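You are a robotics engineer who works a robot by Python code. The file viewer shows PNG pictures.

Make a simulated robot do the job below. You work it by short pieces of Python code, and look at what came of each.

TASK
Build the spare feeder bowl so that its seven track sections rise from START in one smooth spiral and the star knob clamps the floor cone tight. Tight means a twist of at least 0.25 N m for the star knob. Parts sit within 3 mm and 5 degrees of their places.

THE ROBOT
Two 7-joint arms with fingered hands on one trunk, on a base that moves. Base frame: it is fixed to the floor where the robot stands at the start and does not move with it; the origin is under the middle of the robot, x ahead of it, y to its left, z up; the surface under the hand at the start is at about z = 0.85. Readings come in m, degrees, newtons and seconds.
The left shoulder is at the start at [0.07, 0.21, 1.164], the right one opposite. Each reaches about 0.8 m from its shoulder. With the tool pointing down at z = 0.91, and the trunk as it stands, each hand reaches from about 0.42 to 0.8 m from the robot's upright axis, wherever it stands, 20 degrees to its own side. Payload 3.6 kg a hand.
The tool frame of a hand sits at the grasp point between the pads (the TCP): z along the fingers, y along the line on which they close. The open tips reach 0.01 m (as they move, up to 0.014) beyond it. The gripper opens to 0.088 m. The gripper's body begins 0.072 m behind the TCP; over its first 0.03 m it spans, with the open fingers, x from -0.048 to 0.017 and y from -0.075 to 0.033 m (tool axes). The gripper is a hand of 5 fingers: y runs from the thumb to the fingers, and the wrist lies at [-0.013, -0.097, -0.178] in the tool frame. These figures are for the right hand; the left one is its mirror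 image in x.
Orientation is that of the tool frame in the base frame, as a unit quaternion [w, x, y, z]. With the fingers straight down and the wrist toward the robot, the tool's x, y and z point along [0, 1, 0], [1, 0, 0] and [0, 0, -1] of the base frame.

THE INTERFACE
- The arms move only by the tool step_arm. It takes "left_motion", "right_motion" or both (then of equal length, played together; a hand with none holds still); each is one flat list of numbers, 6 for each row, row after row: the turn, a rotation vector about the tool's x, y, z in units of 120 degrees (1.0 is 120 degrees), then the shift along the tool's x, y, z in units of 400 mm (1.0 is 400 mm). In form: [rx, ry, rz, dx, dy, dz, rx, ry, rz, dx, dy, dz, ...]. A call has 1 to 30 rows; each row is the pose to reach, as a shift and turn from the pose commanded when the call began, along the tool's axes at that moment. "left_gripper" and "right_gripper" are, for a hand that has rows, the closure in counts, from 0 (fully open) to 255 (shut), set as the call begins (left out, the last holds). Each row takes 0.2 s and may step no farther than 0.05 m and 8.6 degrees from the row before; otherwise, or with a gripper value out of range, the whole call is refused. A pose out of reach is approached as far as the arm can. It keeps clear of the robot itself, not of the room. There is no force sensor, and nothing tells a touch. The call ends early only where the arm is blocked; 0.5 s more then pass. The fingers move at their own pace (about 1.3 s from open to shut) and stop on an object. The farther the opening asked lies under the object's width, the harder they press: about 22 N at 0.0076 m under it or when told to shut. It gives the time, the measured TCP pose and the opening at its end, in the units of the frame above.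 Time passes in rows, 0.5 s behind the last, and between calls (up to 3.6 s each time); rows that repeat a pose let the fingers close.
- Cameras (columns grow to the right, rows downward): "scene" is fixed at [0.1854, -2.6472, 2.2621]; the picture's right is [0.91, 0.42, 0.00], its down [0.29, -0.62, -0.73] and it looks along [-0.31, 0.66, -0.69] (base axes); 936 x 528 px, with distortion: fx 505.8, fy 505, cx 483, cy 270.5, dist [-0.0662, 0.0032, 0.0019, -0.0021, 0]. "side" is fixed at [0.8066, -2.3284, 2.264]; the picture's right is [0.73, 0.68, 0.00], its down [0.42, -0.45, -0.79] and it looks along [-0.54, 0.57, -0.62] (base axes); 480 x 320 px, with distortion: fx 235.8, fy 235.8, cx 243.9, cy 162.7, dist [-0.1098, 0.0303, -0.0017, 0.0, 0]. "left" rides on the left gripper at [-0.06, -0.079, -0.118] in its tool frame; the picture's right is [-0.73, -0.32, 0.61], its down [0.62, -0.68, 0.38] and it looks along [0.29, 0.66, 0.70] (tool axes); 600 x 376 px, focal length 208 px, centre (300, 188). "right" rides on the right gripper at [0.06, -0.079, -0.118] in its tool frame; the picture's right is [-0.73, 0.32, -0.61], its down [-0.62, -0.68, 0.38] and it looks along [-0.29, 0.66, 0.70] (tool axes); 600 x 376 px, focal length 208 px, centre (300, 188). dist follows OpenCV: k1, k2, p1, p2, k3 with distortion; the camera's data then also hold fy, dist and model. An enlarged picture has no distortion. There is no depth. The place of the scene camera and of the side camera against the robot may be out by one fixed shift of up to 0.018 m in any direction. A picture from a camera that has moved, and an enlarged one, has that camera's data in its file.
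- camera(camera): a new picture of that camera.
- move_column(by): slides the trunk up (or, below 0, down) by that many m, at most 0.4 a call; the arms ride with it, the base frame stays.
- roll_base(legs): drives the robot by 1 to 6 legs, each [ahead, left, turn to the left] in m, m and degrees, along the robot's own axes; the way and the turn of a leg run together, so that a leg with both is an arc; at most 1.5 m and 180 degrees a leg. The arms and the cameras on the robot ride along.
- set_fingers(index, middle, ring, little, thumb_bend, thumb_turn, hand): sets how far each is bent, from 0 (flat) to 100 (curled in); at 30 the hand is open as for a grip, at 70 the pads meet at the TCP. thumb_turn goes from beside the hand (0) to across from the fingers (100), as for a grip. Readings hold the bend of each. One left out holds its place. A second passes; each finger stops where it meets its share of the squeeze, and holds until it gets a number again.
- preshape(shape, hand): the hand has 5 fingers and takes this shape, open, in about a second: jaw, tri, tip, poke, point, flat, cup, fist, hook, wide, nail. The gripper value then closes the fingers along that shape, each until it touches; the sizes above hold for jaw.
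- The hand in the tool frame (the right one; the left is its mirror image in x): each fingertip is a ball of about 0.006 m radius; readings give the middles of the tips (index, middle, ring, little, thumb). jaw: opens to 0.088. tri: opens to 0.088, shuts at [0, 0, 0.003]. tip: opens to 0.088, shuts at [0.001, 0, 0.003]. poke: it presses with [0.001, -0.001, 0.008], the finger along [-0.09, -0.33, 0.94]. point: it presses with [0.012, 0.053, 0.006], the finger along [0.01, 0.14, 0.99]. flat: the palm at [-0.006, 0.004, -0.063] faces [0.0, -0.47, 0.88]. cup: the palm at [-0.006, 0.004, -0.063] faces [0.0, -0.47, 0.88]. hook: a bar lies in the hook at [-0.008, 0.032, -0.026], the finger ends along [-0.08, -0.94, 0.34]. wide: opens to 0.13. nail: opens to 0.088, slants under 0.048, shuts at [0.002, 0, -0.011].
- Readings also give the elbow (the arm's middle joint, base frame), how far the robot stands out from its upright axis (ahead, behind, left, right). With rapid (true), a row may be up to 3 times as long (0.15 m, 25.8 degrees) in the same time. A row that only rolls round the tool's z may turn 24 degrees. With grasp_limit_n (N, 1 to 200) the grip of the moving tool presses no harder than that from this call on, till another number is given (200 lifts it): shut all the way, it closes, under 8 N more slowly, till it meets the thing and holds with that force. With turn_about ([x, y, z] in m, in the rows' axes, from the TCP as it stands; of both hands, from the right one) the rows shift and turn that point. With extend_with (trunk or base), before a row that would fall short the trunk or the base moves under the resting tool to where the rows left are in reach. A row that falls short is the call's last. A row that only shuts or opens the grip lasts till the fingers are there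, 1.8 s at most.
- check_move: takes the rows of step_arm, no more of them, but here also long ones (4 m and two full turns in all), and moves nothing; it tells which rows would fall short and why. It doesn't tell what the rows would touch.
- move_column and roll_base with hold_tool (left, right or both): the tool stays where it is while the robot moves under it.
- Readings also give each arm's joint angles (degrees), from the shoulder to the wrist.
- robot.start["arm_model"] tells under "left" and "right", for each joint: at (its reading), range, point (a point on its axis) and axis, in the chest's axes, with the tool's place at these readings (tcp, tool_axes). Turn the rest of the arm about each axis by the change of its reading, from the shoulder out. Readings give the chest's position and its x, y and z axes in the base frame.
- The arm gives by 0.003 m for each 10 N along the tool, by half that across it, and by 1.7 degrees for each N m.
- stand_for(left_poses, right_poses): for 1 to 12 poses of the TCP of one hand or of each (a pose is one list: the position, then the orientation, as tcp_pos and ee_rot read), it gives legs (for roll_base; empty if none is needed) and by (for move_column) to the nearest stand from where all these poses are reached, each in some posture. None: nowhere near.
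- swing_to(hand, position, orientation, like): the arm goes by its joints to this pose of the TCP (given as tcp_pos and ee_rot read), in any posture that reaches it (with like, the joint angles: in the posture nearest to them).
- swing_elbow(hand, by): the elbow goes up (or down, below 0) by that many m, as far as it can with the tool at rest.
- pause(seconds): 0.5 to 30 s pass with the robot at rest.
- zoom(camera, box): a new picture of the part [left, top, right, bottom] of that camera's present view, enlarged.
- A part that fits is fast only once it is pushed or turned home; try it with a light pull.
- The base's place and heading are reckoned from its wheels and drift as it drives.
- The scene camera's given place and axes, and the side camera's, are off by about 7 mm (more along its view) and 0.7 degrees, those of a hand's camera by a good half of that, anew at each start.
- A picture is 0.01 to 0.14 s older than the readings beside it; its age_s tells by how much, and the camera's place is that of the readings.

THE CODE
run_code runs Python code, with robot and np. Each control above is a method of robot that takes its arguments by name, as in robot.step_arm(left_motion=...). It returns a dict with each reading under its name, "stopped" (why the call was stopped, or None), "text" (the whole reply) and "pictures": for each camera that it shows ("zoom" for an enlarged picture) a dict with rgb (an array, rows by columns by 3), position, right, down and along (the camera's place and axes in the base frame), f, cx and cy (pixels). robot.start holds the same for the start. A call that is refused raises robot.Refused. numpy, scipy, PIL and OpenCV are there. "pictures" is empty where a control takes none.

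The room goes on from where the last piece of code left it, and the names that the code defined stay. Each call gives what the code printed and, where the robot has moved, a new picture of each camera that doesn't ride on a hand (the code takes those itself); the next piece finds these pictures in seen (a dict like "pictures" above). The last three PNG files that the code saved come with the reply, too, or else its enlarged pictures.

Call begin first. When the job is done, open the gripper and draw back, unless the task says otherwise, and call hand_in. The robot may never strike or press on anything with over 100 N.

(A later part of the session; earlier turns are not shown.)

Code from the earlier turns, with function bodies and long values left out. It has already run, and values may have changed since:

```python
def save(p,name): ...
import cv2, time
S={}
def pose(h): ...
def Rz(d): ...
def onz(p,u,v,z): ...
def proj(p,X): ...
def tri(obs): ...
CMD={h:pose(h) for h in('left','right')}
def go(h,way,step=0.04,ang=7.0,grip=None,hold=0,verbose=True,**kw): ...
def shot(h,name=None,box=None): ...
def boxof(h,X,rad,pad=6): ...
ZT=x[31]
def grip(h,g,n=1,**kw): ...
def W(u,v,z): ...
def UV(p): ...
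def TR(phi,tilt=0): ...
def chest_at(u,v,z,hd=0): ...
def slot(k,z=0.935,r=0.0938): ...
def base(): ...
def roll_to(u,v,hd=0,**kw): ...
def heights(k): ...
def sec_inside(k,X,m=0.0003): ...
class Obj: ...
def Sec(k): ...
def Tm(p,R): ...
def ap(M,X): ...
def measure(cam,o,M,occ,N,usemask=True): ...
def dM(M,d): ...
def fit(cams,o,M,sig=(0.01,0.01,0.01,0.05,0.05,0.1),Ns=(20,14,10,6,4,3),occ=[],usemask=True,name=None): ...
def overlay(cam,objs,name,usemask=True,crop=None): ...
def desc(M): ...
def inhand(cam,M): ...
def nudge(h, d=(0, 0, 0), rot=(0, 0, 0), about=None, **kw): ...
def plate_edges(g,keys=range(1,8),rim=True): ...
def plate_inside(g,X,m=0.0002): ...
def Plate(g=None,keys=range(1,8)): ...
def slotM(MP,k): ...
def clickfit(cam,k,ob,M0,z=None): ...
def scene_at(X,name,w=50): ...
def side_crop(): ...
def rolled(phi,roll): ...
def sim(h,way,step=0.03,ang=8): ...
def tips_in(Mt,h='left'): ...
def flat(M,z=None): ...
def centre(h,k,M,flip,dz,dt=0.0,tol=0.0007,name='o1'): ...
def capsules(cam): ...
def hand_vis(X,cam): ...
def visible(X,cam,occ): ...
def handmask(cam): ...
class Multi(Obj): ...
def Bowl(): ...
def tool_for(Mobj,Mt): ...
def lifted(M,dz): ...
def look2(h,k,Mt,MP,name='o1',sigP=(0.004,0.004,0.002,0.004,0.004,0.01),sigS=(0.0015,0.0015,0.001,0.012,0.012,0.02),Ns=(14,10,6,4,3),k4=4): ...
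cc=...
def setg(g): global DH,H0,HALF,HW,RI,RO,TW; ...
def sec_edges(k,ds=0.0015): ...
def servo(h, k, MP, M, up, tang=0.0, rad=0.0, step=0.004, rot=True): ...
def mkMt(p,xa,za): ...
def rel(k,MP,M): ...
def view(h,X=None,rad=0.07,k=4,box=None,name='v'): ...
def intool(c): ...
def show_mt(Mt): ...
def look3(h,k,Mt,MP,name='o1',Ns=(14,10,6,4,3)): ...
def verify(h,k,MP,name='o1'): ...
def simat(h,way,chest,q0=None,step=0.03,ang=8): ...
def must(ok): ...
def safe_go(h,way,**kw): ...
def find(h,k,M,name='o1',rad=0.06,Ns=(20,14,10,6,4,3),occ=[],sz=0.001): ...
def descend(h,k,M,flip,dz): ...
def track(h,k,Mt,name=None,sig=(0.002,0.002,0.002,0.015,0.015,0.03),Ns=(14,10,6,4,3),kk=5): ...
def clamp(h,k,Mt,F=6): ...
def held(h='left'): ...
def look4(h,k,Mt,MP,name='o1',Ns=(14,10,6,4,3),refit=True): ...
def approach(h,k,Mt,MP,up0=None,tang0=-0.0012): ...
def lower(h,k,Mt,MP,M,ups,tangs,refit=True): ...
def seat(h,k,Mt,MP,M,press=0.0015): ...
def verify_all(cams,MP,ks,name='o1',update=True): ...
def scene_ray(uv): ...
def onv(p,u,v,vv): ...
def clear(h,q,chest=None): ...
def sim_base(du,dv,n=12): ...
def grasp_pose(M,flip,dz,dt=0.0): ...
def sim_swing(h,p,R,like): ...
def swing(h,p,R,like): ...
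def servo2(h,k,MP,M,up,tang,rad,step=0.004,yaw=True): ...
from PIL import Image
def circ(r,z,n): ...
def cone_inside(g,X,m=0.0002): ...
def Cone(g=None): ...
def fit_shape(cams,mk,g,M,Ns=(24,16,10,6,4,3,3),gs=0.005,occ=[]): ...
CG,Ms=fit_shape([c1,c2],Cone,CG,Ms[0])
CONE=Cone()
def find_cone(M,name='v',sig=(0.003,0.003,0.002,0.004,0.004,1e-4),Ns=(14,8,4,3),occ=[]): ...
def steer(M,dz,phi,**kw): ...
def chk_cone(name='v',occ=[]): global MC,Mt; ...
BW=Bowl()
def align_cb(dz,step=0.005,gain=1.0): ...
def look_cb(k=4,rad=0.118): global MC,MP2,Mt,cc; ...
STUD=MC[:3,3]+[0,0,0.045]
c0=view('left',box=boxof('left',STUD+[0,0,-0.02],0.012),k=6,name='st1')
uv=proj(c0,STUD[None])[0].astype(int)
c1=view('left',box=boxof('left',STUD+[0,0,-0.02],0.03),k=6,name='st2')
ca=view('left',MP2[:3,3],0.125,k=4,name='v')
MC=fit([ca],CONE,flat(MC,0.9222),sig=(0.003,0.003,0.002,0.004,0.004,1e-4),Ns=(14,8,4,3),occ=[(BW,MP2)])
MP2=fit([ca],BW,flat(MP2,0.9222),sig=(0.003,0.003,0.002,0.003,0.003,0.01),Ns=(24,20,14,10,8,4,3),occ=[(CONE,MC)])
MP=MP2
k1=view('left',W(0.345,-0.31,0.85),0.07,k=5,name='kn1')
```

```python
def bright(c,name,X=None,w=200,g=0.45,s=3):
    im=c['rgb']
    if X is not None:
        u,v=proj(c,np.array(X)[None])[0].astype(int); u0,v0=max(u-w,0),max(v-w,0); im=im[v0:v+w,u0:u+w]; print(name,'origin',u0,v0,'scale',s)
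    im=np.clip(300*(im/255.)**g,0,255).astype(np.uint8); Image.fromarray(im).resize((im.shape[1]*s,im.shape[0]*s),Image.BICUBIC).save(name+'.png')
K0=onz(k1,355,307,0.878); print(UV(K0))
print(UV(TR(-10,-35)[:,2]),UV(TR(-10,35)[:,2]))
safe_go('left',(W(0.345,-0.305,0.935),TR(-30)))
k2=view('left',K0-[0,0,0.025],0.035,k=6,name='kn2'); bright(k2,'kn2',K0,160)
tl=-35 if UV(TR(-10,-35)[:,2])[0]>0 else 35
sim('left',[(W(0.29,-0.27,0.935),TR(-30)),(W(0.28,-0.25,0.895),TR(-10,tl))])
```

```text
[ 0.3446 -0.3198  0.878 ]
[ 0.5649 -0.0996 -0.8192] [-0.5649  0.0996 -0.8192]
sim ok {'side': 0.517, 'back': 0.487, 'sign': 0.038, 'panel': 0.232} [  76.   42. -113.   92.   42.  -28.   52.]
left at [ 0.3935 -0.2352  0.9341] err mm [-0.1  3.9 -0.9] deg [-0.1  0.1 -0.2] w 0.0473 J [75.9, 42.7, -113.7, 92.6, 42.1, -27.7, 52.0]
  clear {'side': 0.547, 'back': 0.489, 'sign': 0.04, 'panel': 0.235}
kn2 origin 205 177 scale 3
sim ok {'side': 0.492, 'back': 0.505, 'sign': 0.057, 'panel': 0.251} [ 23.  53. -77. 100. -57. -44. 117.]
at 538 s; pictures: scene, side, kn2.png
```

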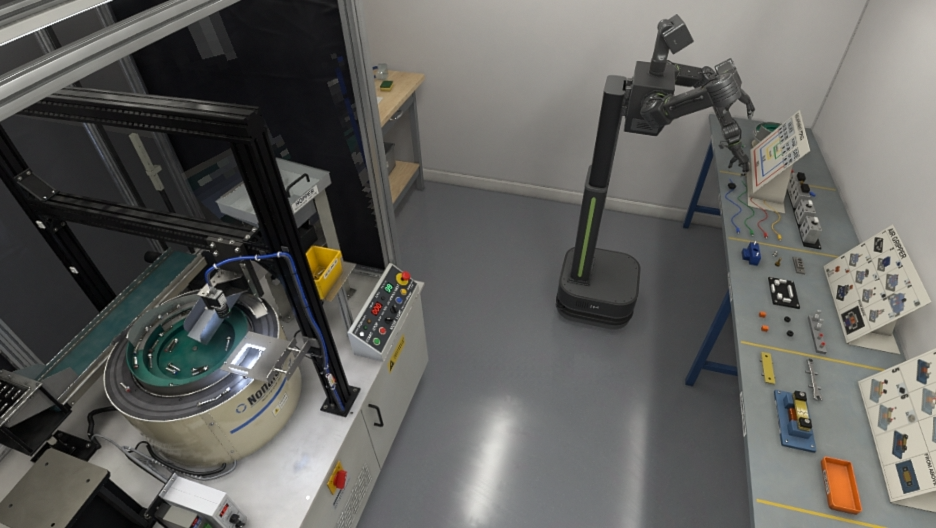

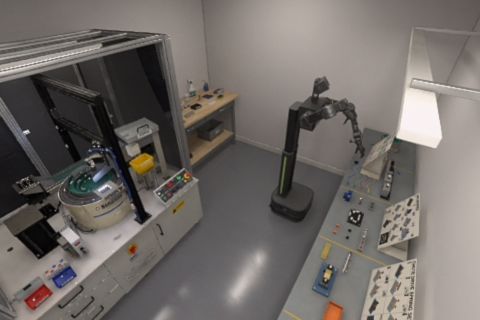

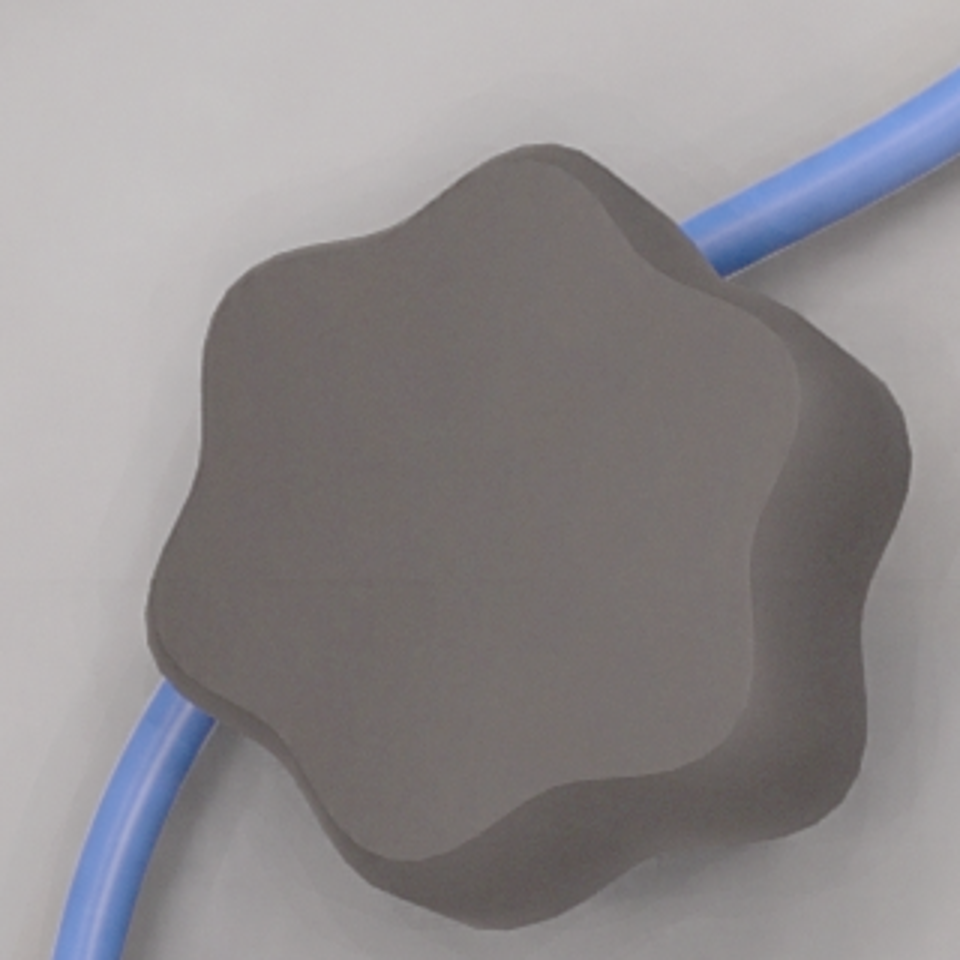

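```python
safe_go('left',[(W(0.30,-0.27,0.94),TR(-30)),(W(0.18,-0.17,0.93),TR(-45)),(W(0.18,-0.17,0.82),TR(-45))])
k3=view('left',K0-[0,0,0.025],0.035,k=6,name='kn3'); bright(k3,'kn3',K0-[0,0,0.012],120,s=4)
```

```text
sim ok {'side': 0.447, 'back': 0.509, 'sign': 0.062, 'panel': 0.255} [  48.   64. -107.   93.   24.   -3.   36.]
left at [ 0.2046 -0.1324  0.8203] err mm [-2.7  3.   0.3] deg [-0.4  0.2 -0. ] w 0.0473 J [48.3, 64.8, -107.2, 93.7, 30.5, -2.3, 29.2]
  clear {'side': 0.47, 'back': 0.656, 'sign': 0.206, 'panel': 0.412}
kn3 origin 224 242 scale 4
at 540 s; pictures: scene, side, kn3.png
```

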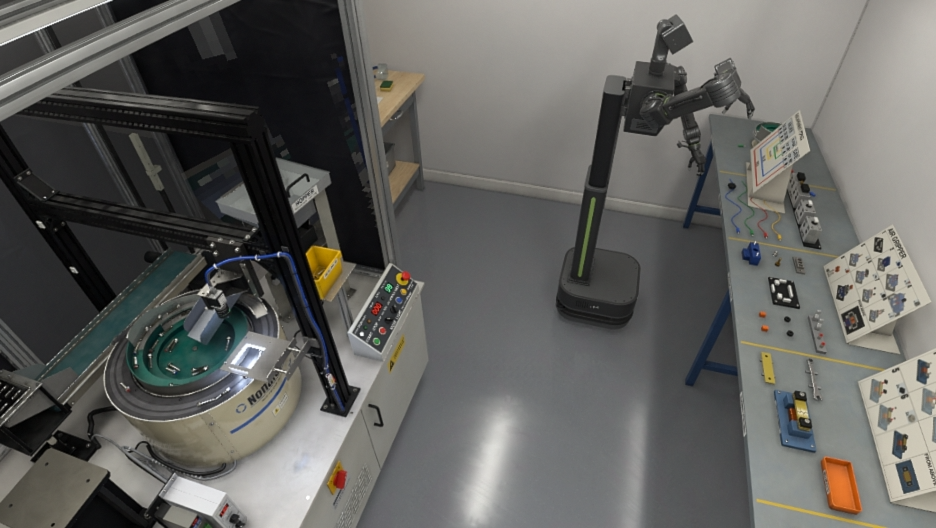

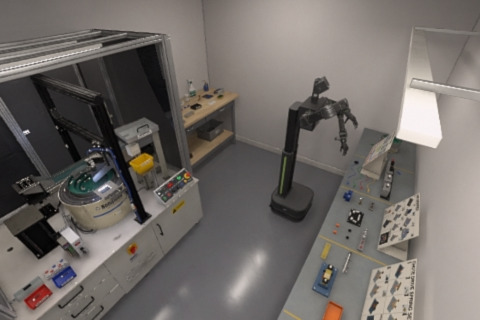

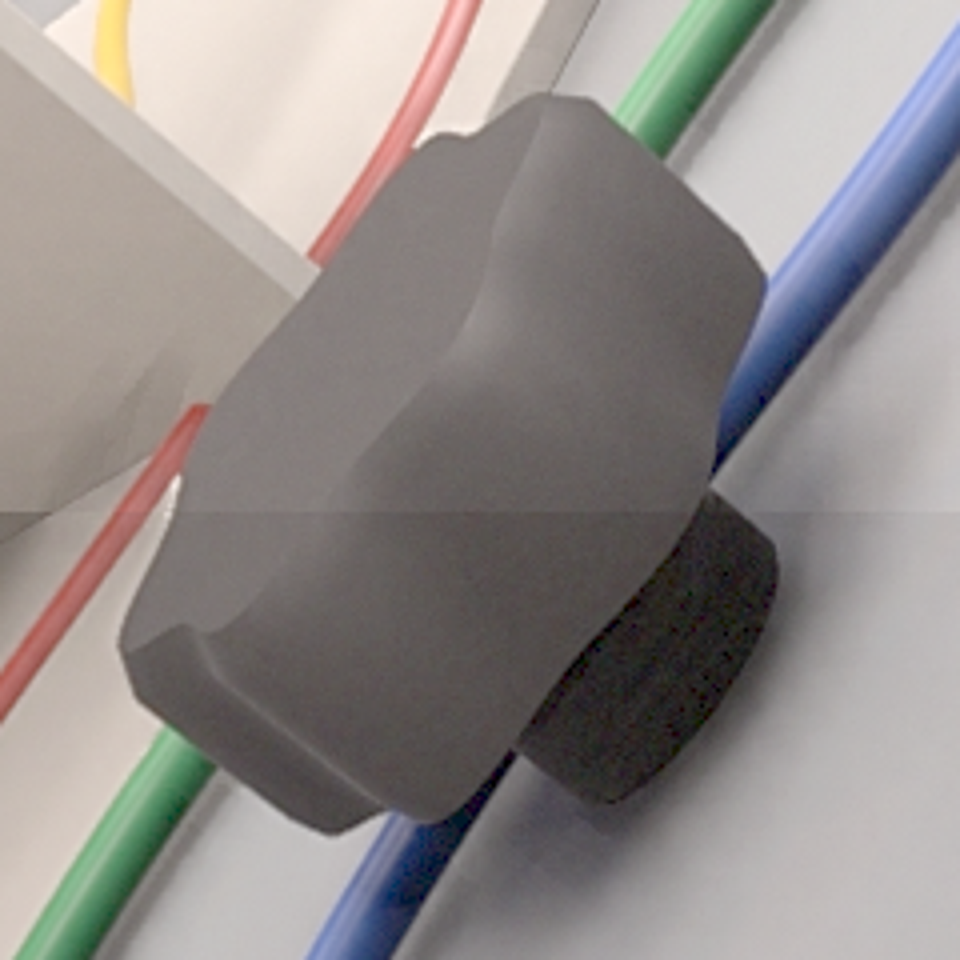

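```python
X,e=tri([(k2,364.3,347),(k3,306.5,338),(k1,355,307)]); print(UV(X),e)
pts=[(545,160),(795,365),(735,735),(400,860),(155,615),(225,285)]
P=np.array([onz(k2,205+u/3,177+v/3,X[2]) for u,v in pts]); ctr=P.mean(0); d=P-ctr
print(UV(ctr),np.linalg.norm(d,axis=1).round(4),np.degrees(np.arctan2(d[:,1],d[:,0])).round(1))
a0=np.angle(np.exp(6j*np.arctan2(d[:,1],d[:,0])).mean())/6
def star(r0,amp,z,n=120): a=np.linspace(0,2*np.pi,n,endpoint=False); r=r0+amp*np.cos(6*a); return np.stack([r*np.cos(a),r*np.sin(a),z+0*a],1)
def knob_inside(g,X,m=0.0003):
    r0,amp,rt,z1,z2,rh=g; r=np.hypot(X[...,0],X[...,1]); a=np.arctan2(X[...,1],X[...,0]); z=X[...,2]; ch=r0-rt
    ro=r0+amp*np.cos(6*a)-np.maximum(0,np.maximum(z-(z2-0.002),z1+0.002-z))/0.002*ch
    return ((r<ro-m)&(z>z1+m)&(z<z2-m))|((r<rh-m)&(z>m)&(z<z1+0.001))
def Knob(g=None):
    g=KG if g is None else g; r0,amp,rt,z1,z2,rh=g
    return Obj([star(rt,amp*rt/r0,z2),star(r0,amp,z1+0.002),circ(rh,0,50)],lambda X:knob_inside(g,X))
KG=np.array([0.0205,0.0016,0.0193,0.013,X[2]-ZT,0.0095])
MK=Tm([ctr[0],ctr[1],ZT],Rz(np.degrees(a0)))
KG,Ms=fit_shape([k1,k2,k3],Knob,KG,MK,Ns=(16,10,6,4,3))
def kov(c,M,name,w=150,s=3,objs=[]):
    q=dict(c); u,v=proj(c,(M[:3,3]+M[:3,2]*0.018)[None])[0].astype(int); u0,v0=max(u-w,0),max(v-w,0); im=c['rgb'][v0:v+w,u0:u+w]
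    im=np.clip(280*(im/255.)**0.55,0,255).astype(np.uint8); im=cv2.resize(im,None,fx=s,fy=s,interpolation=cv2.INTER_CUBIC)
    al=[(Knob(),M)]+objs
    for i,(o,Mo) in enumerate(al):
        Xs=ap(Mo,o.X); uv=(proj(c,Xs[visible(Xs,c,al)])-[u0,v0])*s
        for a,b in uv: cv2.circle(im,(int(a),int(b)),2,[(255,255,0),(255,0,255)][min(i,1)],-1)
    Image.fromarray(im).save(name+'.png')
kov(k2,Ms[1],'o1'); kov(k3,Ms[2],'o2')
```

```text
[ 0.3465 -0.3195  0.8741] [array([ 1.8, -6.2]), array([-1. , -0.4]), array([-0.5,  4. ])]
[ 0.3472 -0.3188  0.8741] [0.0184 0.0182 0.0187 0.0186 0.0187 0.0192] [ -65.7 -124.2  176.1  117.4   54.7   -3.7]
shape mm [18.02  1.58 17.02  7.02 21.97  8.7 ] ['uvz [ 0.3479 -0.32    0.8522] dir -14.43 lean [0. 0.]', 'uvz [ 0.3473 -0.3186  0.8524] dir -14.43 lean [0. 0.]', 'uvz [ 0.3471 -0.3202  0.852 ] dir -14.43 lean [0. 0.]']
at 540 s; pictures: o1.png, o2.png
```

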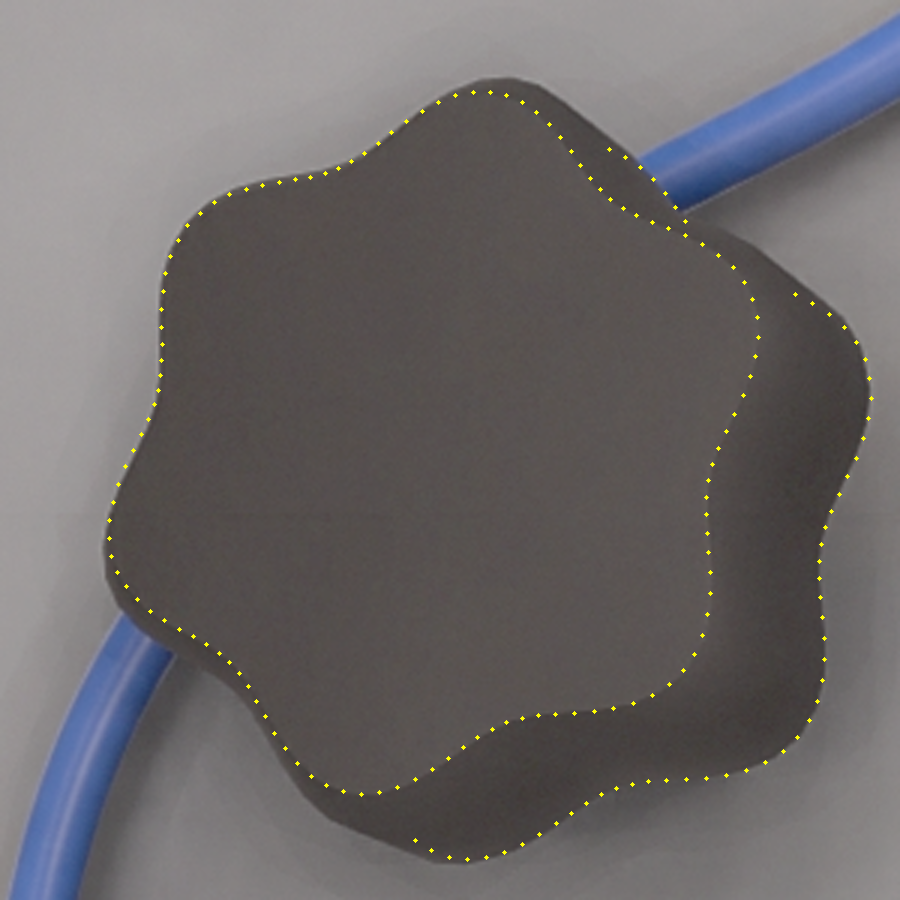

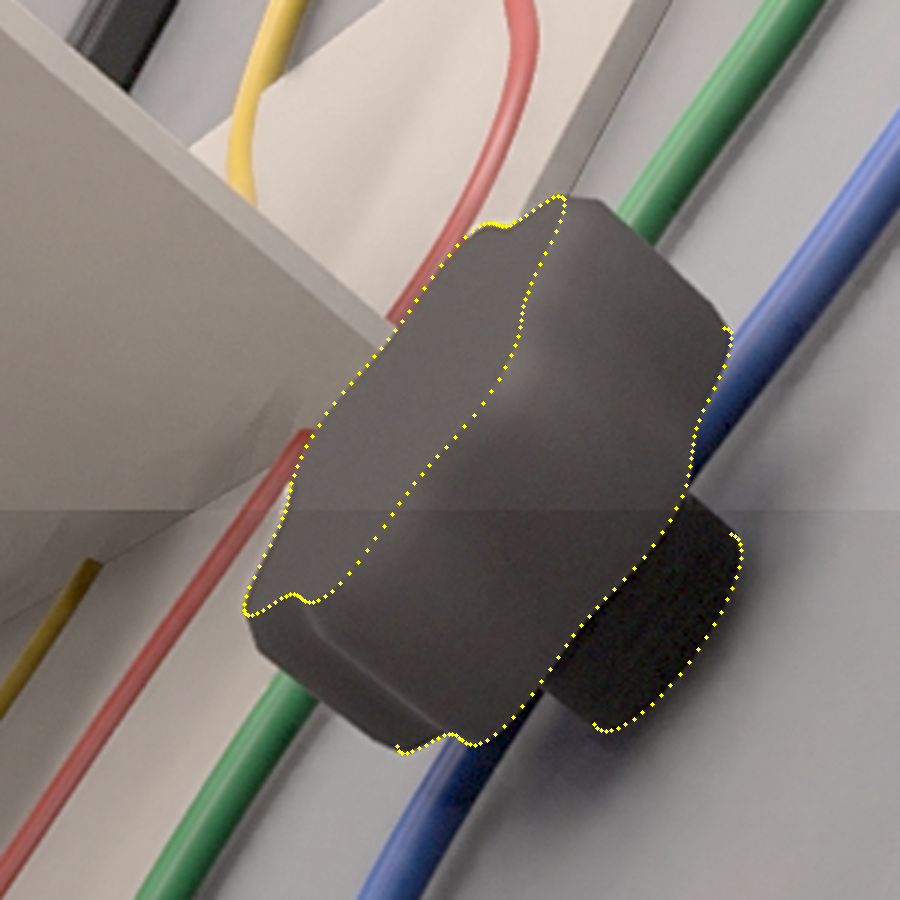

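```python
KNOB=Knob(); MK=Ms[1]
def find_knob(M,sig=(0.003,0.003,0.001,0.004,0.004,0.05),Ns=(24,16,10,6,4,3),occ=[],name='v'):
    c=view('left',M[:3,3]-[0,0,0.005],0.026,k=6,name=name); M=fit([c],KNOB,M,sig=sig,Ns=Ns,occ=occ); print(desc(M)); Mt=inhand(c,M); return c,M,Mt
safe_go('left',[(W(0.18,-0.17,0.94),TR(-45)),(W(0.30,-0.29,0.95),TR(0)),(W(0.343,-0.32,0.925),TR(15.6))],grip=100)
c,MK,Mt=find_knob(MK); kov(c,MK,'o1')
save(shot('left'),'o2.png'); print(S['left_fingertips'])
```

```text
sim ok {'side': 0.443, 'back': 0.496, 'sign': 0.037, 'panel': 0.241} [ 61.  34. -95.  93.  24. -69.  94.]
left at [ 0.3946 -0.2526  0.9259] err mm [0.4 1.6 0.9] deg [-0.3  0.   0. ] w 0.0535 J [60.0, 34.5, -93.8, 94.5, 23.5, -70.0, 93.8]
  clear {'side': 0.586, 'back': 0.499, 'sign': 0.039, 'panel': 0.244}
fit n=167/174 inl=0.90 shift mm [1.5 0.6 0.6] deg [ 0.03 -0.05  0.51]
uvz [ 0.3488 -0.3181  0.8529] dir -13.91 lean [-0.05 -0.03]
in hand mm [-0.7  5.3 72.9] x axis [-0.493  0.87  -0.001] z axis [-0.004 -0.003 -1.   ]
[[-0.0077, 0.0325, 0.0037], [0.0071, 0.0331, 0.0045], [0.021, -0.0064, -0.0457], [0.0298, -0.0069, -0.0522], [0.0006, -0.033, 0.0011]]
at 543 s; pictures: scene, side, o1.png, o2.png
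```

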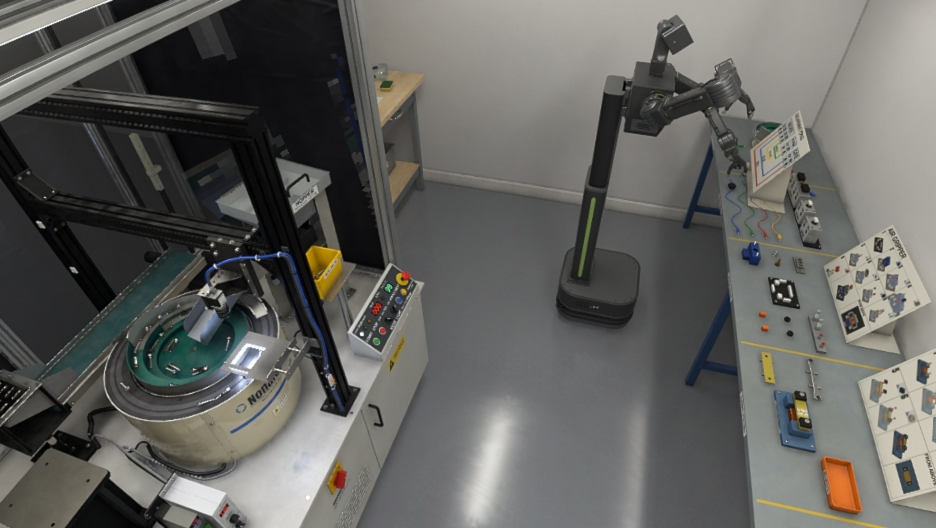

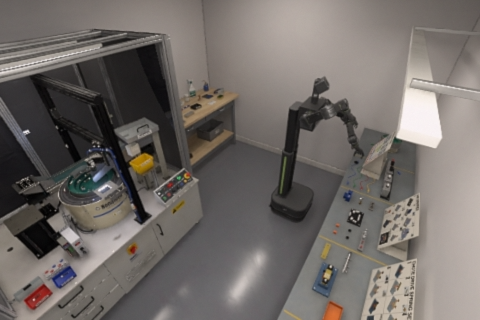

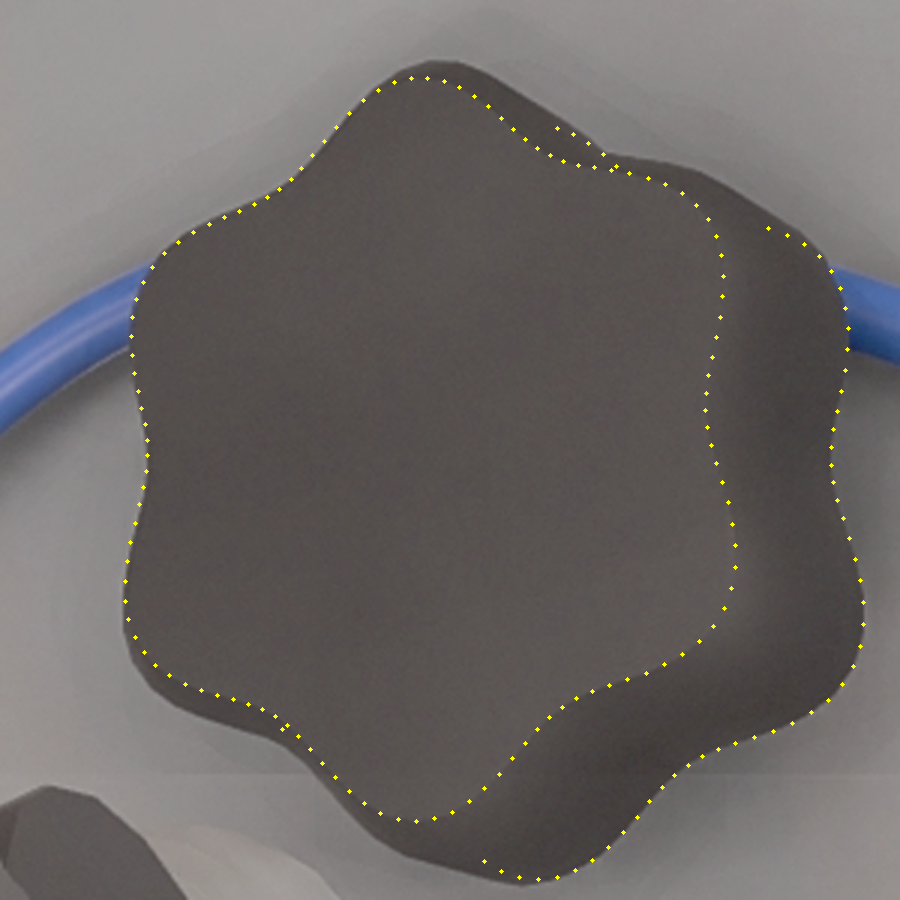

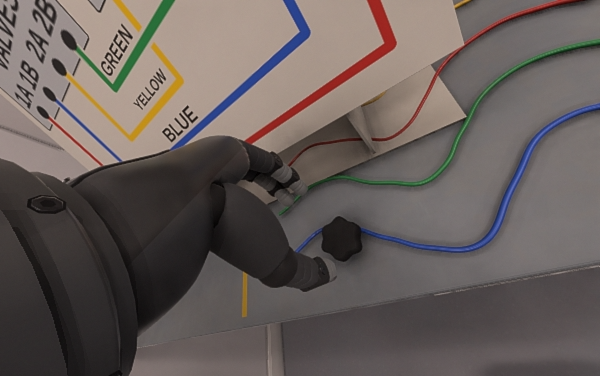

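```python
def steerk(M,dz,phi,yo=0.0,**kw):
    R=TR(phi); tgt=M[:3,3]+[0,0,dz]-R@[0,yo,0]; p,Rm=pose('left'); pc,Rc=CMD['left']
    must(go('left',(pc+tgt-p,R@Rm.T@Rc),**kw))
MK=flat(MK,MK[2,3]-0.0005)
steerk(MK,0.04,16,step=0.008)
c,MK,Mt=find_knob(MK); print(clear('left',S['left_joint angles']))
scene_at(W(0.37,-0.32,0.92),'zk',80)
save(shot('left'),'o2.png')
```

```text
left at [ 0.3987 -0.2525  0.892 ] err mm [-0.6  0.4  0.5] deg [-0.4  0.1  0.1] w 0.0535 J [57.8, 31.6, -95.4, 87.5, 21.5, -65.6, 95.1]
fit n=137/158 inl=0.96 shift mm [-1.3 -1.  -0. ] deg [-0.01 -0.02 -0.07]
uvz [ 0.3475 -0.319   0.8524] dir -13.99 lean [-0.02  0.01]
in hand mm [ 0.2 -0.  39.6] x axis [-0.5    0.866 -0.001] z axis [-0.001 -0.002 -1.   ]
{'side': 0.6, 'back': 0.493, 'sign': 0.03, 'panel': 0.239}
at 545 s; pictures: scene, side, zk.png, o2.png
```

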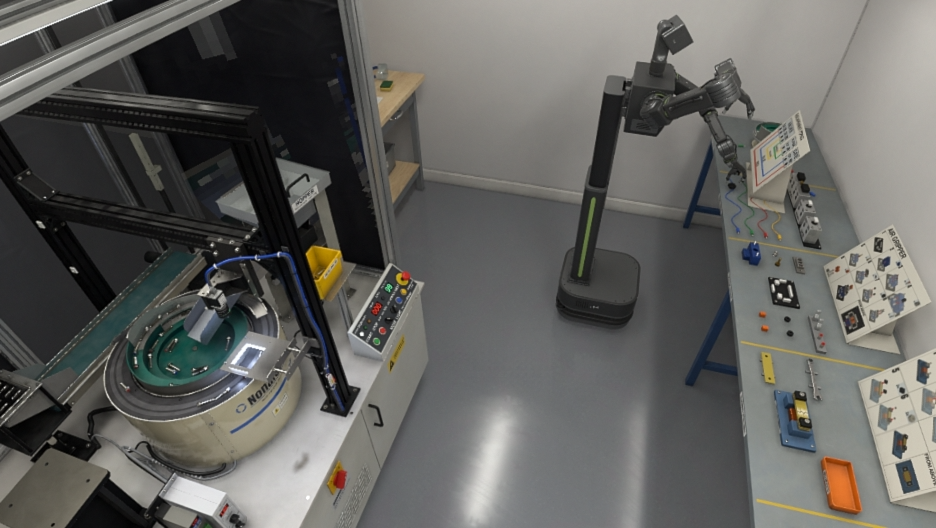

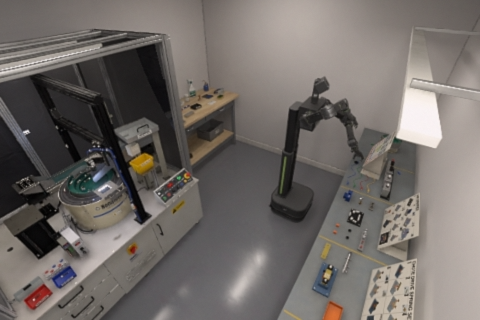

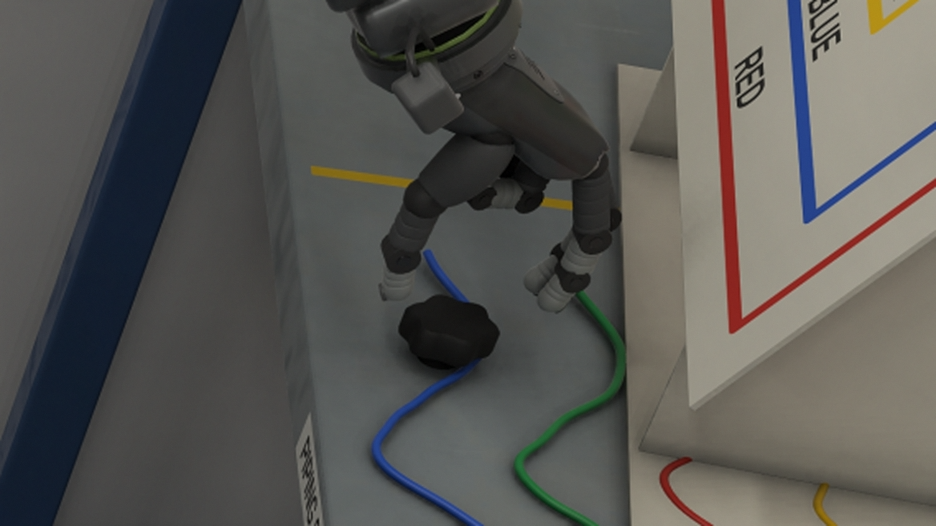

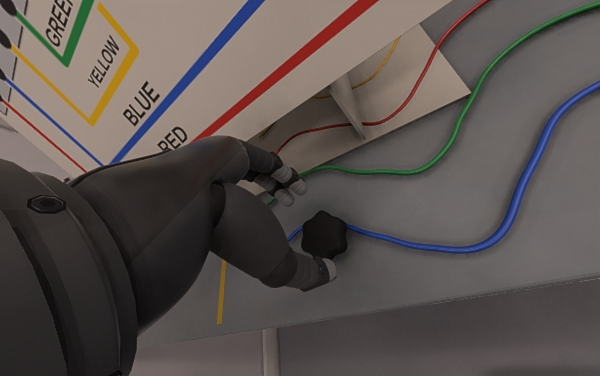

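```python
steerk(MK,0.0175,16,yo=-0.0005,step=0.006)
c,MK,Mt=find_knob(MK)
assert abs(Mt[0,3])<0.002 and abs(Mt[1,3])<0.0025 and 0.0155<Mt[2,3]<0.0195
grip('left',130,grasp_limit_n=5); grip('left',255,grasp_limit_n=5)
SK=(0.002,0.002,0.002,0.04,0.04,0.06)
c,MK,Mt=find_knob(MK,sig=SK); kov(c,MK,'o1',w=200,s=2)
must(nudge('left',(0,0,0.006),step=0.002))
c,MK,Mt=find_knob(Tm(*pose('left'))@Mt,sig=SK); kov(c,MK,'o2',w=200,s=2); print(S['left_fingertips'])
scene_at(W(0.35,-0.32,0.88),'zk',50)
```

```text
left at [ 0.4004 -0.2512  0.8682] err mm [ 0.8  1.4 -1.3] deg [0.1 0.1 0.1] w 0.0535 J [55.6, 29.6, -95.7, 82.9, 19.3, -63.3, 95.7]
fit n=114/134 inl=0.94 shift mm [ 0.8 -0.2 -0.9] deg [-0.03  0.06  0.09]
uvz [ 0.3483 -0.3192  0.8515] dir -13.89 lean [0.04 0.04]
in hand mm [-0.8 -1.6 16.7] x axis [-0.499  0.867 -0.   ] z axis [ 0.007  0.004 -1.   ]
130 w 0.0424 [50.0, 51.0, 95.0, 96.0, 51.0, 100.0] [[-0.0078, 0.0283, 0.0037], [0.0072, 0.0264, 0.0034], [0.021, -0.0064, -0.0457], [0.0298, -0.0069, -0.0522], [-0.0002, -0.028, 0.0031]] None
255 w 0.0324 [56.0, 55.0, 99.0, 99.0, 55.0, 100.0] [[-0.009, 0.021, 0.0024], [0.0075, 0.0216, 0.0027], [0.0203, -0.0063, -0.0516], [0.0307, -0.007, -0.0561], [-0.0001, -0.0239, 0.0032]] None
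fit n=94/113 inl=0.95 shift mm [2.8 1.1 0.5] deg [ 0.01 -0.45 -1.77]
uvz [ 0.3511 -0.3181  0.8521] dir -15.66 lean [-0.41  0.04]
in hand mm [-0.5  1.2 16.1] x axis [-0.525  0.851 -0.008] z axis [ 0.009 -0.004 -1.   ]
left at [ 0.3994 -0.2493  0.8739] err mm [-0.2  3.3 -1.6] deg [0.2 0.  0.1] w 0.0324 J [55.9, 30.2, -95.4, 84.2, 19.4, -63.9, 95.5]
fit n=108/113 inl=0.95 shift mm [ 0.2  0.  -0.2] deg [-0.27 -0.34 -0.12]
uvz [ 0.3504 -0.3161  0.8576] dir -15.78 lean [-0.83  0.23]
in hand mm [-0.5  1.4 16.3] x axis [-0.527  0.85  -0.015] z axis [ 0.015 -0.008 -1.   ]
[[-0.009, 0.021, 0.0024], [0.0075, 0.0216, 0.0027], [0.0208, -0.006, -0.0528], [0.0299, -0.0069, -0.0565], [-0.0001, -0.0239, 0.0032]]
at 550 s; pictures: scene, side, o1.png, o2.png, zk.png
```

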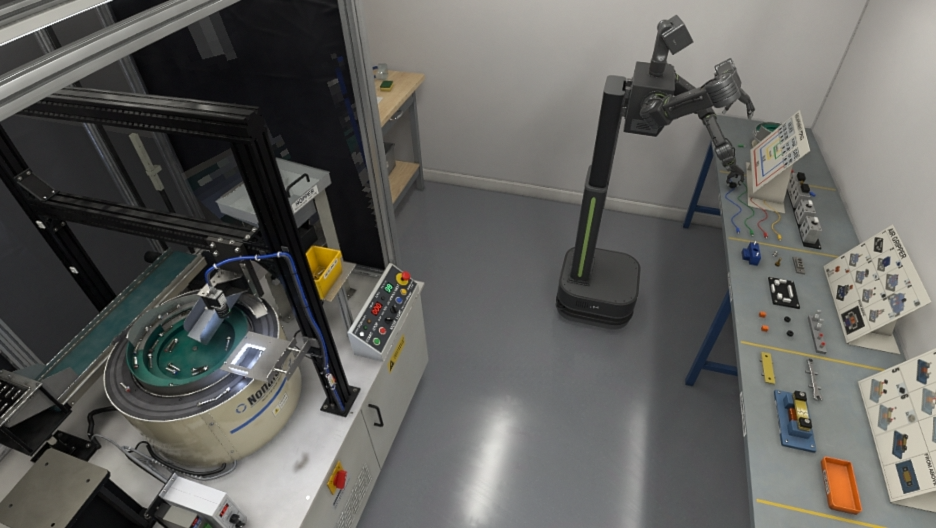

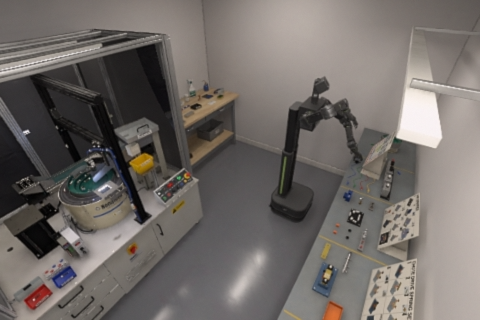

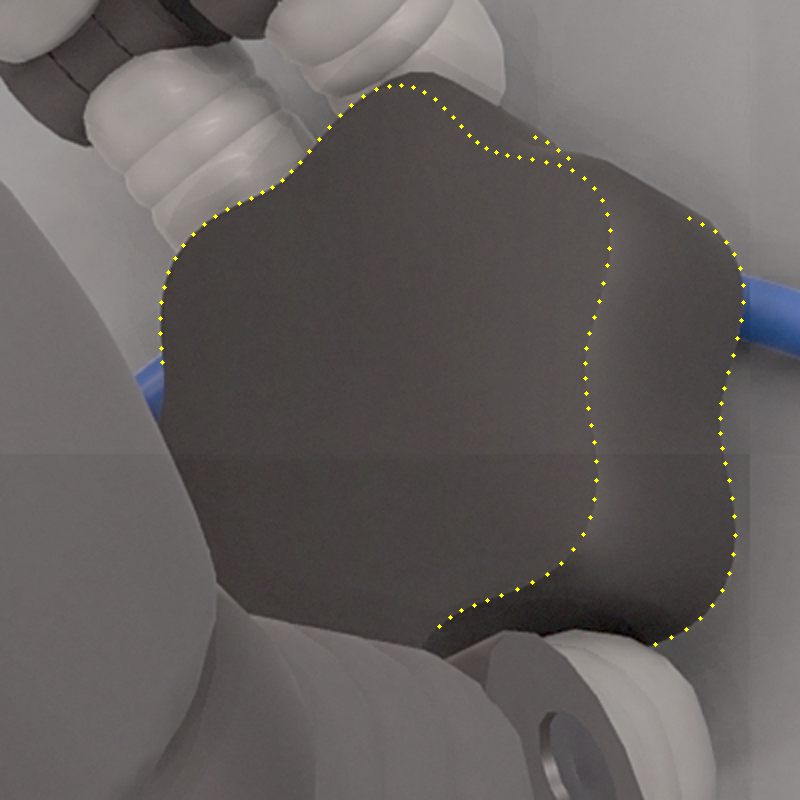

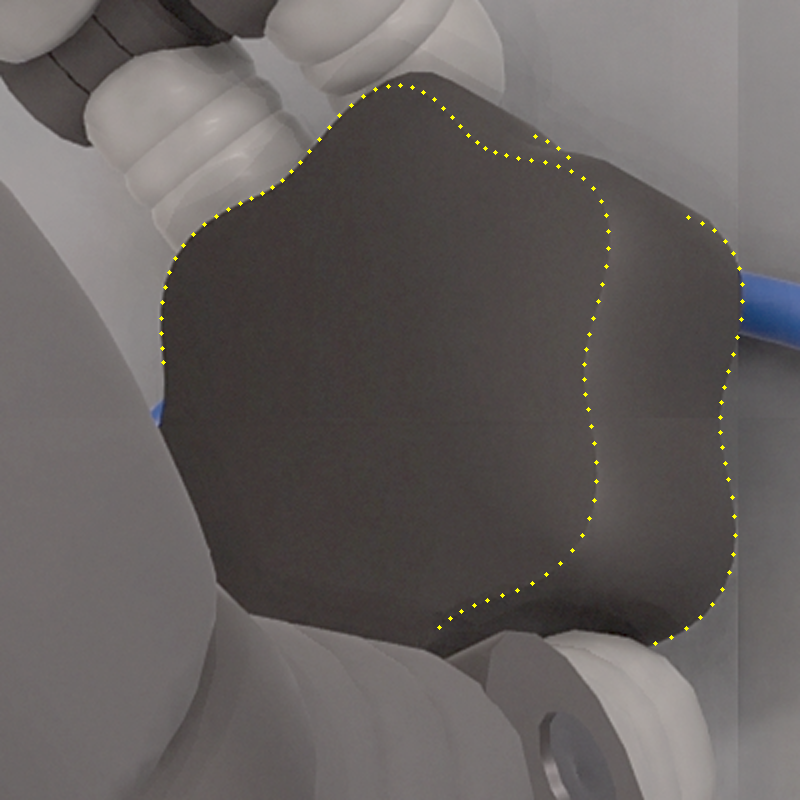

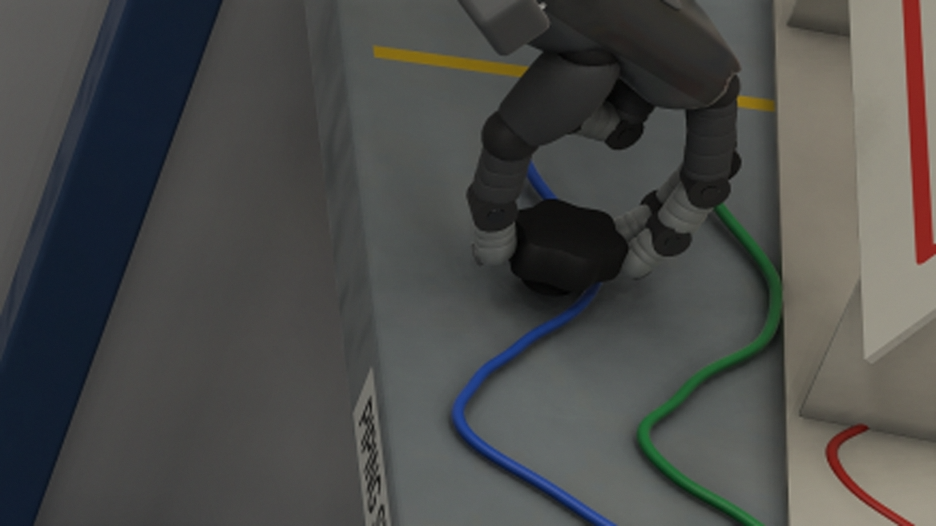

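```python
must(nudge('left',(-0.003,0,0.03),step=0.005))
safe_go('left',(W(0.335,-0.30,1.04),TR(0)),step=0.008)
c,MK,Mt=find_knob(Tm(*pose('left'))@Mt,sig=SK); print(S['left_grip_width'],S['left_joint angles'],S['chest position'])
for bu,bv,cz in [(0.0,-0.085,1.336),(0.04,-0.085,1.336),(0.08,-0.085,1.336),(0.04,-0.085,1.39),(0.08,-0.085,1.39),(0.04,-0.085,1.28),(0.04,-0.15,1.336),(0.08,-0.15,1.39)]:
    print(bu,bv,cz,end=' ')
    simat('left',[(W(0.594,0.172,0.98),TR(ph)) for ph in(0,60,90,0,-90,-120)],chest_at(bu,bv,cz,0))
```

```text
left at [ 0.3961 -0.2501  0.9042] err mm [-0.5  3.  -1.3] deg [0.2 0.  0.1] w 0.0324 J [58.8, 32.7, -95.3, 90.4, 21.8, -67.9, 95.1]
sim ok {'side': 0.531, 'back': 0.495, 'sign': 0.037, 'panel': 0.24} [ 73.  47. -92. 111.  38. -67.  75.]
left at [ 0.3834 -0.2324  1.0393] err mm [ 0.6  3.5 -0.7] deg [-0.   0.2 -0.1] w 0.0324 J [73.0, 47.7, -92.5, 111.3, 37.4, -67.2, 75.3]
  clear {'side': 0.528, 'back': 0.502, 'sign': 0.098, 'panel': 0.268}
fit n=103/113 inl=0.97 shift mm [ 0.2  0.1 -0.2] deg [ 0.02 -0.15 -0.21]
uvz [ 0.3377 -0.297   1.0227] dir -32.09 lean [-0.45  0.85]
in hand mm [-0.4  1.6 16.6] x axis [-0.53   0.848 -0.017] z axis [ 0.015 -0.011 -1.   ]
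0.0324 [73.0, 47.7, -92.5, 111.3, 37.4, -67.2, 75.3] [-0.1088, -0.4839, 1.3432]
0.0 -0.085 1.336 FAIL {'side': 0.146, 'back': 0.201, 'sign': 0.069, 'panel': 0.274} [70, 51, -94, 89, 44, -46, 60] [81, 33, -109, 79, 51, -80, 119] [90, 18, -131, 61, 83, -80, 138] [102, 37, -146, 89, 43, -26, 94] [74, 33, -96, 39, 133, -70, -98] X[83, 21, -136, 29, 163, -80, -130]
0.04 -0.085 1.336 FAIL {'side': 0.127, 'back': 0.182, 'sign': 0.069, 'panel': 0.274} [69, 56, -95, 100, 38, -49, 66] [86, 36, -118, 91, 53, -80, 128] [94, 22, -134, 76, 82, -80, 147] [104, 42, -146, 100, 34, -32, 100] [76, 44, -101, 60, 133, -62, -92] X[85, 25, -137, 37, 163, -80, -130]
0.08 -0.085 1.336 ok {'side': 0.11, 'back': 0.182, 'sign': 0.059, 'panel': 0.274} [67, 61, -96, 109, 33, -51, 71] [91, 38, -126, 101, 53, -80, 136] [97, 26, -136, 88, 80, -80, 155] [104, 48, -146, 109, 28, -38, 103] [79, 52, -107, 75, 133, -55, -89] [78, 41, -106, 59, 132, -77, -114]
0.04 -0.085 1.39 FAIL {'side': 0.14, 'back': 0.189, 'sign': 0.069, 'panel': 0.274} [63, 52, -97, 92, 32, -43, 70] [73, 35, -108, 83, 44, -80, 125] [83, 22, -127, 68, 74, -80, 146] [95, 39, -146, 92, 24, -30, 110] [81, 34, -132, 50, -15, 55, 69] X[77, 19, -146, 25, -6, 80, 44]
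0.08 -0.085 1.39 ok {'side': 0.123, 'back': 0.182, 'sign': 0.068, 'panel': 0.274} [62, 57, -97, 102, 26, -46, 75] [79, 38, -118, 94, 45, -80, 135] [86, 25, -131, 81, 73, -80, 155] [95, 43, -146, 102, 18, -36, 113] [86, 41, -135, 66, -18, 46, 71] [81, 31, -133, 49, -23, 70, 51]
0.04 -0.085 1.28 ok {'side': 0.117, 'back': 0.182, 'sign': 0.059, 'panel': 0.271} [74, 59, -93, 105, 45, -55, 62] [98, 36, -125, 96, 61, -80, 128] [104, 22, -139, 82, 89, -80, 146] [113, 45, -146, 105, 45, -34, 90] [86, 47, -108, 67, 136, -63, -88] [95, 29, -138, 48, 162, -80, -125]
0.04 -0.15 1.336 FAIL {'side': 0.171, 'back': 0.197, 'sign': 0.042, 'panel': 0.228} [70, 63, -96, 96, 45, -41, 56] [78, 47, -106, 91, 45, -80, 118] [92, 32, -130, 77, 75, -80, 141] [104, 51, -146, 96, 38, -25, 88] [75, 45, -101, 49, 136, -69, -102] X[86, 31, -140, 37, 163, -80, -135]
0.08 -0.15 1.39 FAIL {'side': 0.167, 'back': 0.182, 'sign': 0.037, 'panel': 0.24} [62, 64, -98, 98, 31, -37, 68] [67, 49, -101, 94, 36, -80, 122] [84, 36, -126, 82, 66, -80, 148] [95, 53, -146, 98, 17, -28, 105] [66, 50, -96, 57, 132, -63, -103] [75, 34, -124, 37, 150, -80, -135]
at 556 s; pictures: scene, side, 1870_zoom.png, 1871_zoom.png, 1872_zoom.png
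```

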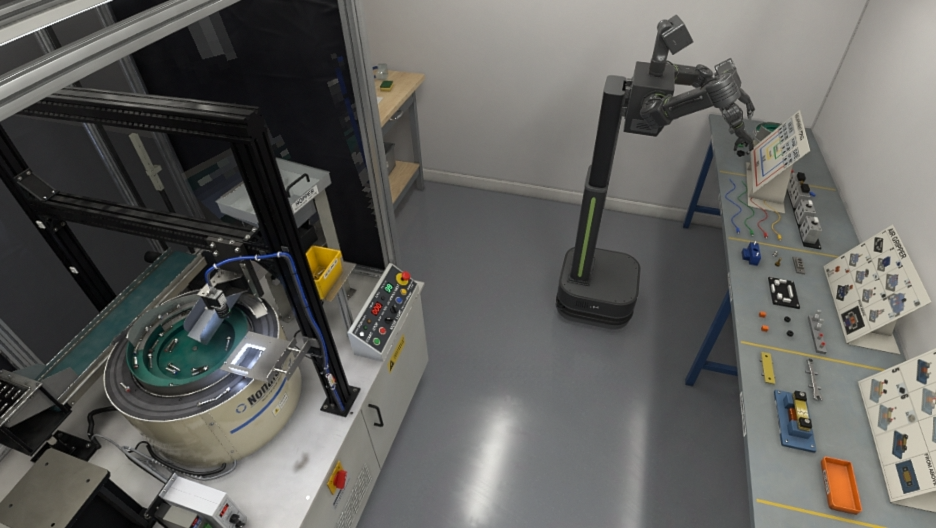

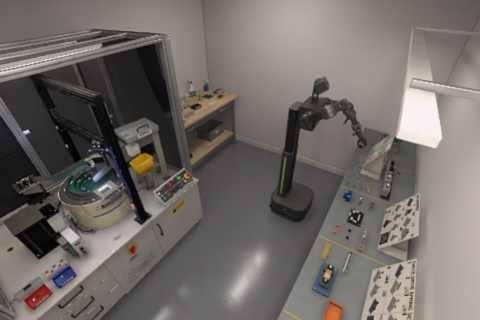

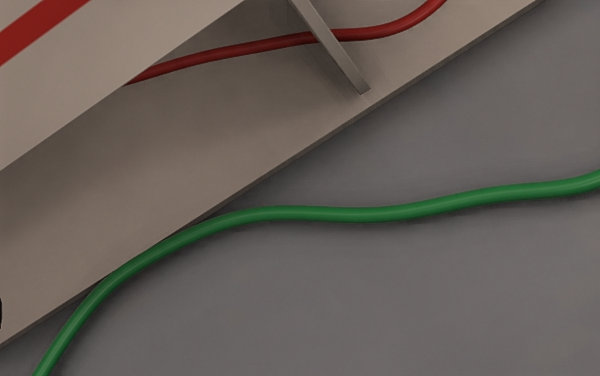

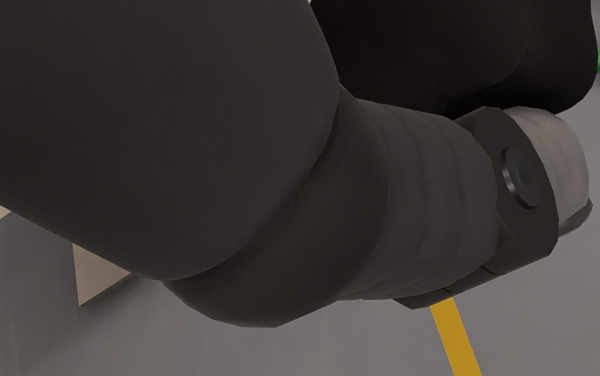

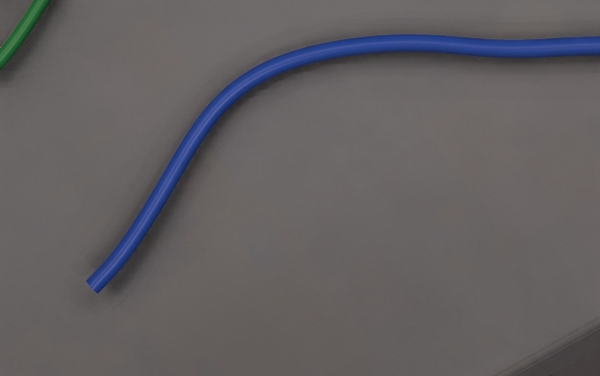

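```python
def chk_knob():
    global MK,Mt
    c,MK,Mt=find_knob(Tm(*pose('left'))@Mt,sig=SK,Ns=(10,6,4,3)); print('w',S['left_grip_width'])
    assert 0.029<S['left_grip_width']<0.036 and Mt[2,3]<0.020 and abs(Mt[2,2])>0.997
    return c
safe_go('left',(W(0.335,-0.20,1.045),TR(0)),step=0.01)
assert sim_base(0,0.372)>0.04
roll_to(base()[0],-0.087,base()[2]); chk_knob()
p=UV(pose('left')[0]); print(p)
assert sim_base(0.255,0)>0.04
roll_to(base()[0]+0.255,base()[1],base()[2]); chk_knob()
def look_kb(k=5,name='v'):
    global MK,Mt,MC,cc
    cc=c=view('left',MC[:3,3]+[0,0,0.005],0.08,k=k,name=name)
    MK=fit([c],KNOB,Tm(*pose('left'))@Mt,sig=SK,Ns=(10,6,4,3))
    MC=fit([c],CONE,flat(MC,ZC),sig=(0.004,0.004,0.002,0.003,0.003,1e-4),Ns=(30,24,16,10,6,4,3),occ=[(KNOB,MK),(BW,Tm(MC[:3,3],MP[:3,:3]))])
    Mt=inhand(c,MK); d=MK[:3,3]-MC[:3,3]; z=MC[:3,2]; dz=d@z; lat=d-dz*z
    print('knob-cone mm',(UV(lat)[:2]*1000).round(2),'gap to boss',round((dz-CG[4])*1000,2),'lean',np.degrees(UV(MK[:3,2]-z)[:2]).round(2),'w',S['left_grip_width'],desc(MC)); return dz-CG[4]
ZC=0.9215
look_kb(); overlay(cc,[(KNOB,MK),(CONE,MC)],'o1')
```

```text
sim ok {'side': 0.479, 'back': 0.5, 'sign': 0.098, 'panel': 0.266} [ 74.  62. -93. 110.  43. -56.  64.]
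left at [ 0.3659 -0.1342  1.0444] err mm [ 0.8  3.3 -0.6] deg [-0.   0.2 -0.2] w 0.0309 J [74.1, 62.6, -92.9, 111.0, 43.0, -55.8, 63.8]
  clear {'side': 0.475, 'back': 0.501, 'sign': 0.106, 'panel': 0.268}
{'lside': 0.103, 'lback': 0.501, 'lsign': 0.106, 'lpanel': 0.268, 'rside': 0.593, 'rback': 0.629, 'rsign': 0.34, 'rpanel': 0.522}
base [-0.1966 -0.0796 -0.1   ] None out [0.585, 0.267, 0.538, 0.425] chest z 1.3433
fit n=106/114 inl=0.95 shift mm [-0.   0.1 -0.4] deg [0.07 1.18 0.26]
uvz [0.3402 0.1785 1.0265] dir -32.15 lean [0.66 0.87]
in hand mm [-0.3  1.6 16.9] x axis [-0.527  0.85   0.001] z axis [ 0.014  0.01  -1.   ]
w 0.031
[0.3387 0.1788 1.0434]
{'lside': 0.099, 'lback': 0.244, 'lsign': 0.145, 'lpanel': 0.364, 'rside': 0.59, 'rback': 0.374, 'rsign': 0.16, 'rpanel': 0.379}
base [ 0.0567 -0.0831 -0.1   ] None out [0.582, 0.267, 0.537, 0.427] chest z 1.3431
fit n=108/114 inl=0.98 shift mm [-0.  -0.1  0. ] deg [-0.09  0.06 -0.07]
uvz [0.5876 0.1765 1.028 ] dir -32.23 lean [0.48 0.9 ]
in hand mm [-0.3  1.5 16.9] x axis [-0.528  0.849  0.001] z axis [ 0.015  0.011 -1.   ]
w 0.031
fit n=109/114 inl=0.95 shift mm [-0.1  0.   0.1] deg [0.06 0.04 0.09]
fit n=194/197 inl=0.93 shift mm [ 1.6 -1.7  0. ] deg [ 0.08  0.01 -0.  ]
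in hand mm [-0.3  1.5 16.8] x axis [-0.526  0.85   0.002] z axis [ 0.015  0.012 -1.   ]
knob-cone mm [-8.84  7.57] gap to boss 69.55 lean [0.5  0.92] w 0.031 uvz [0.5964 0.1691 0.9215] dir -0.19 lean [ 0.01 -0.08]
at 564 s; pictures: scene, side, o1.png
```

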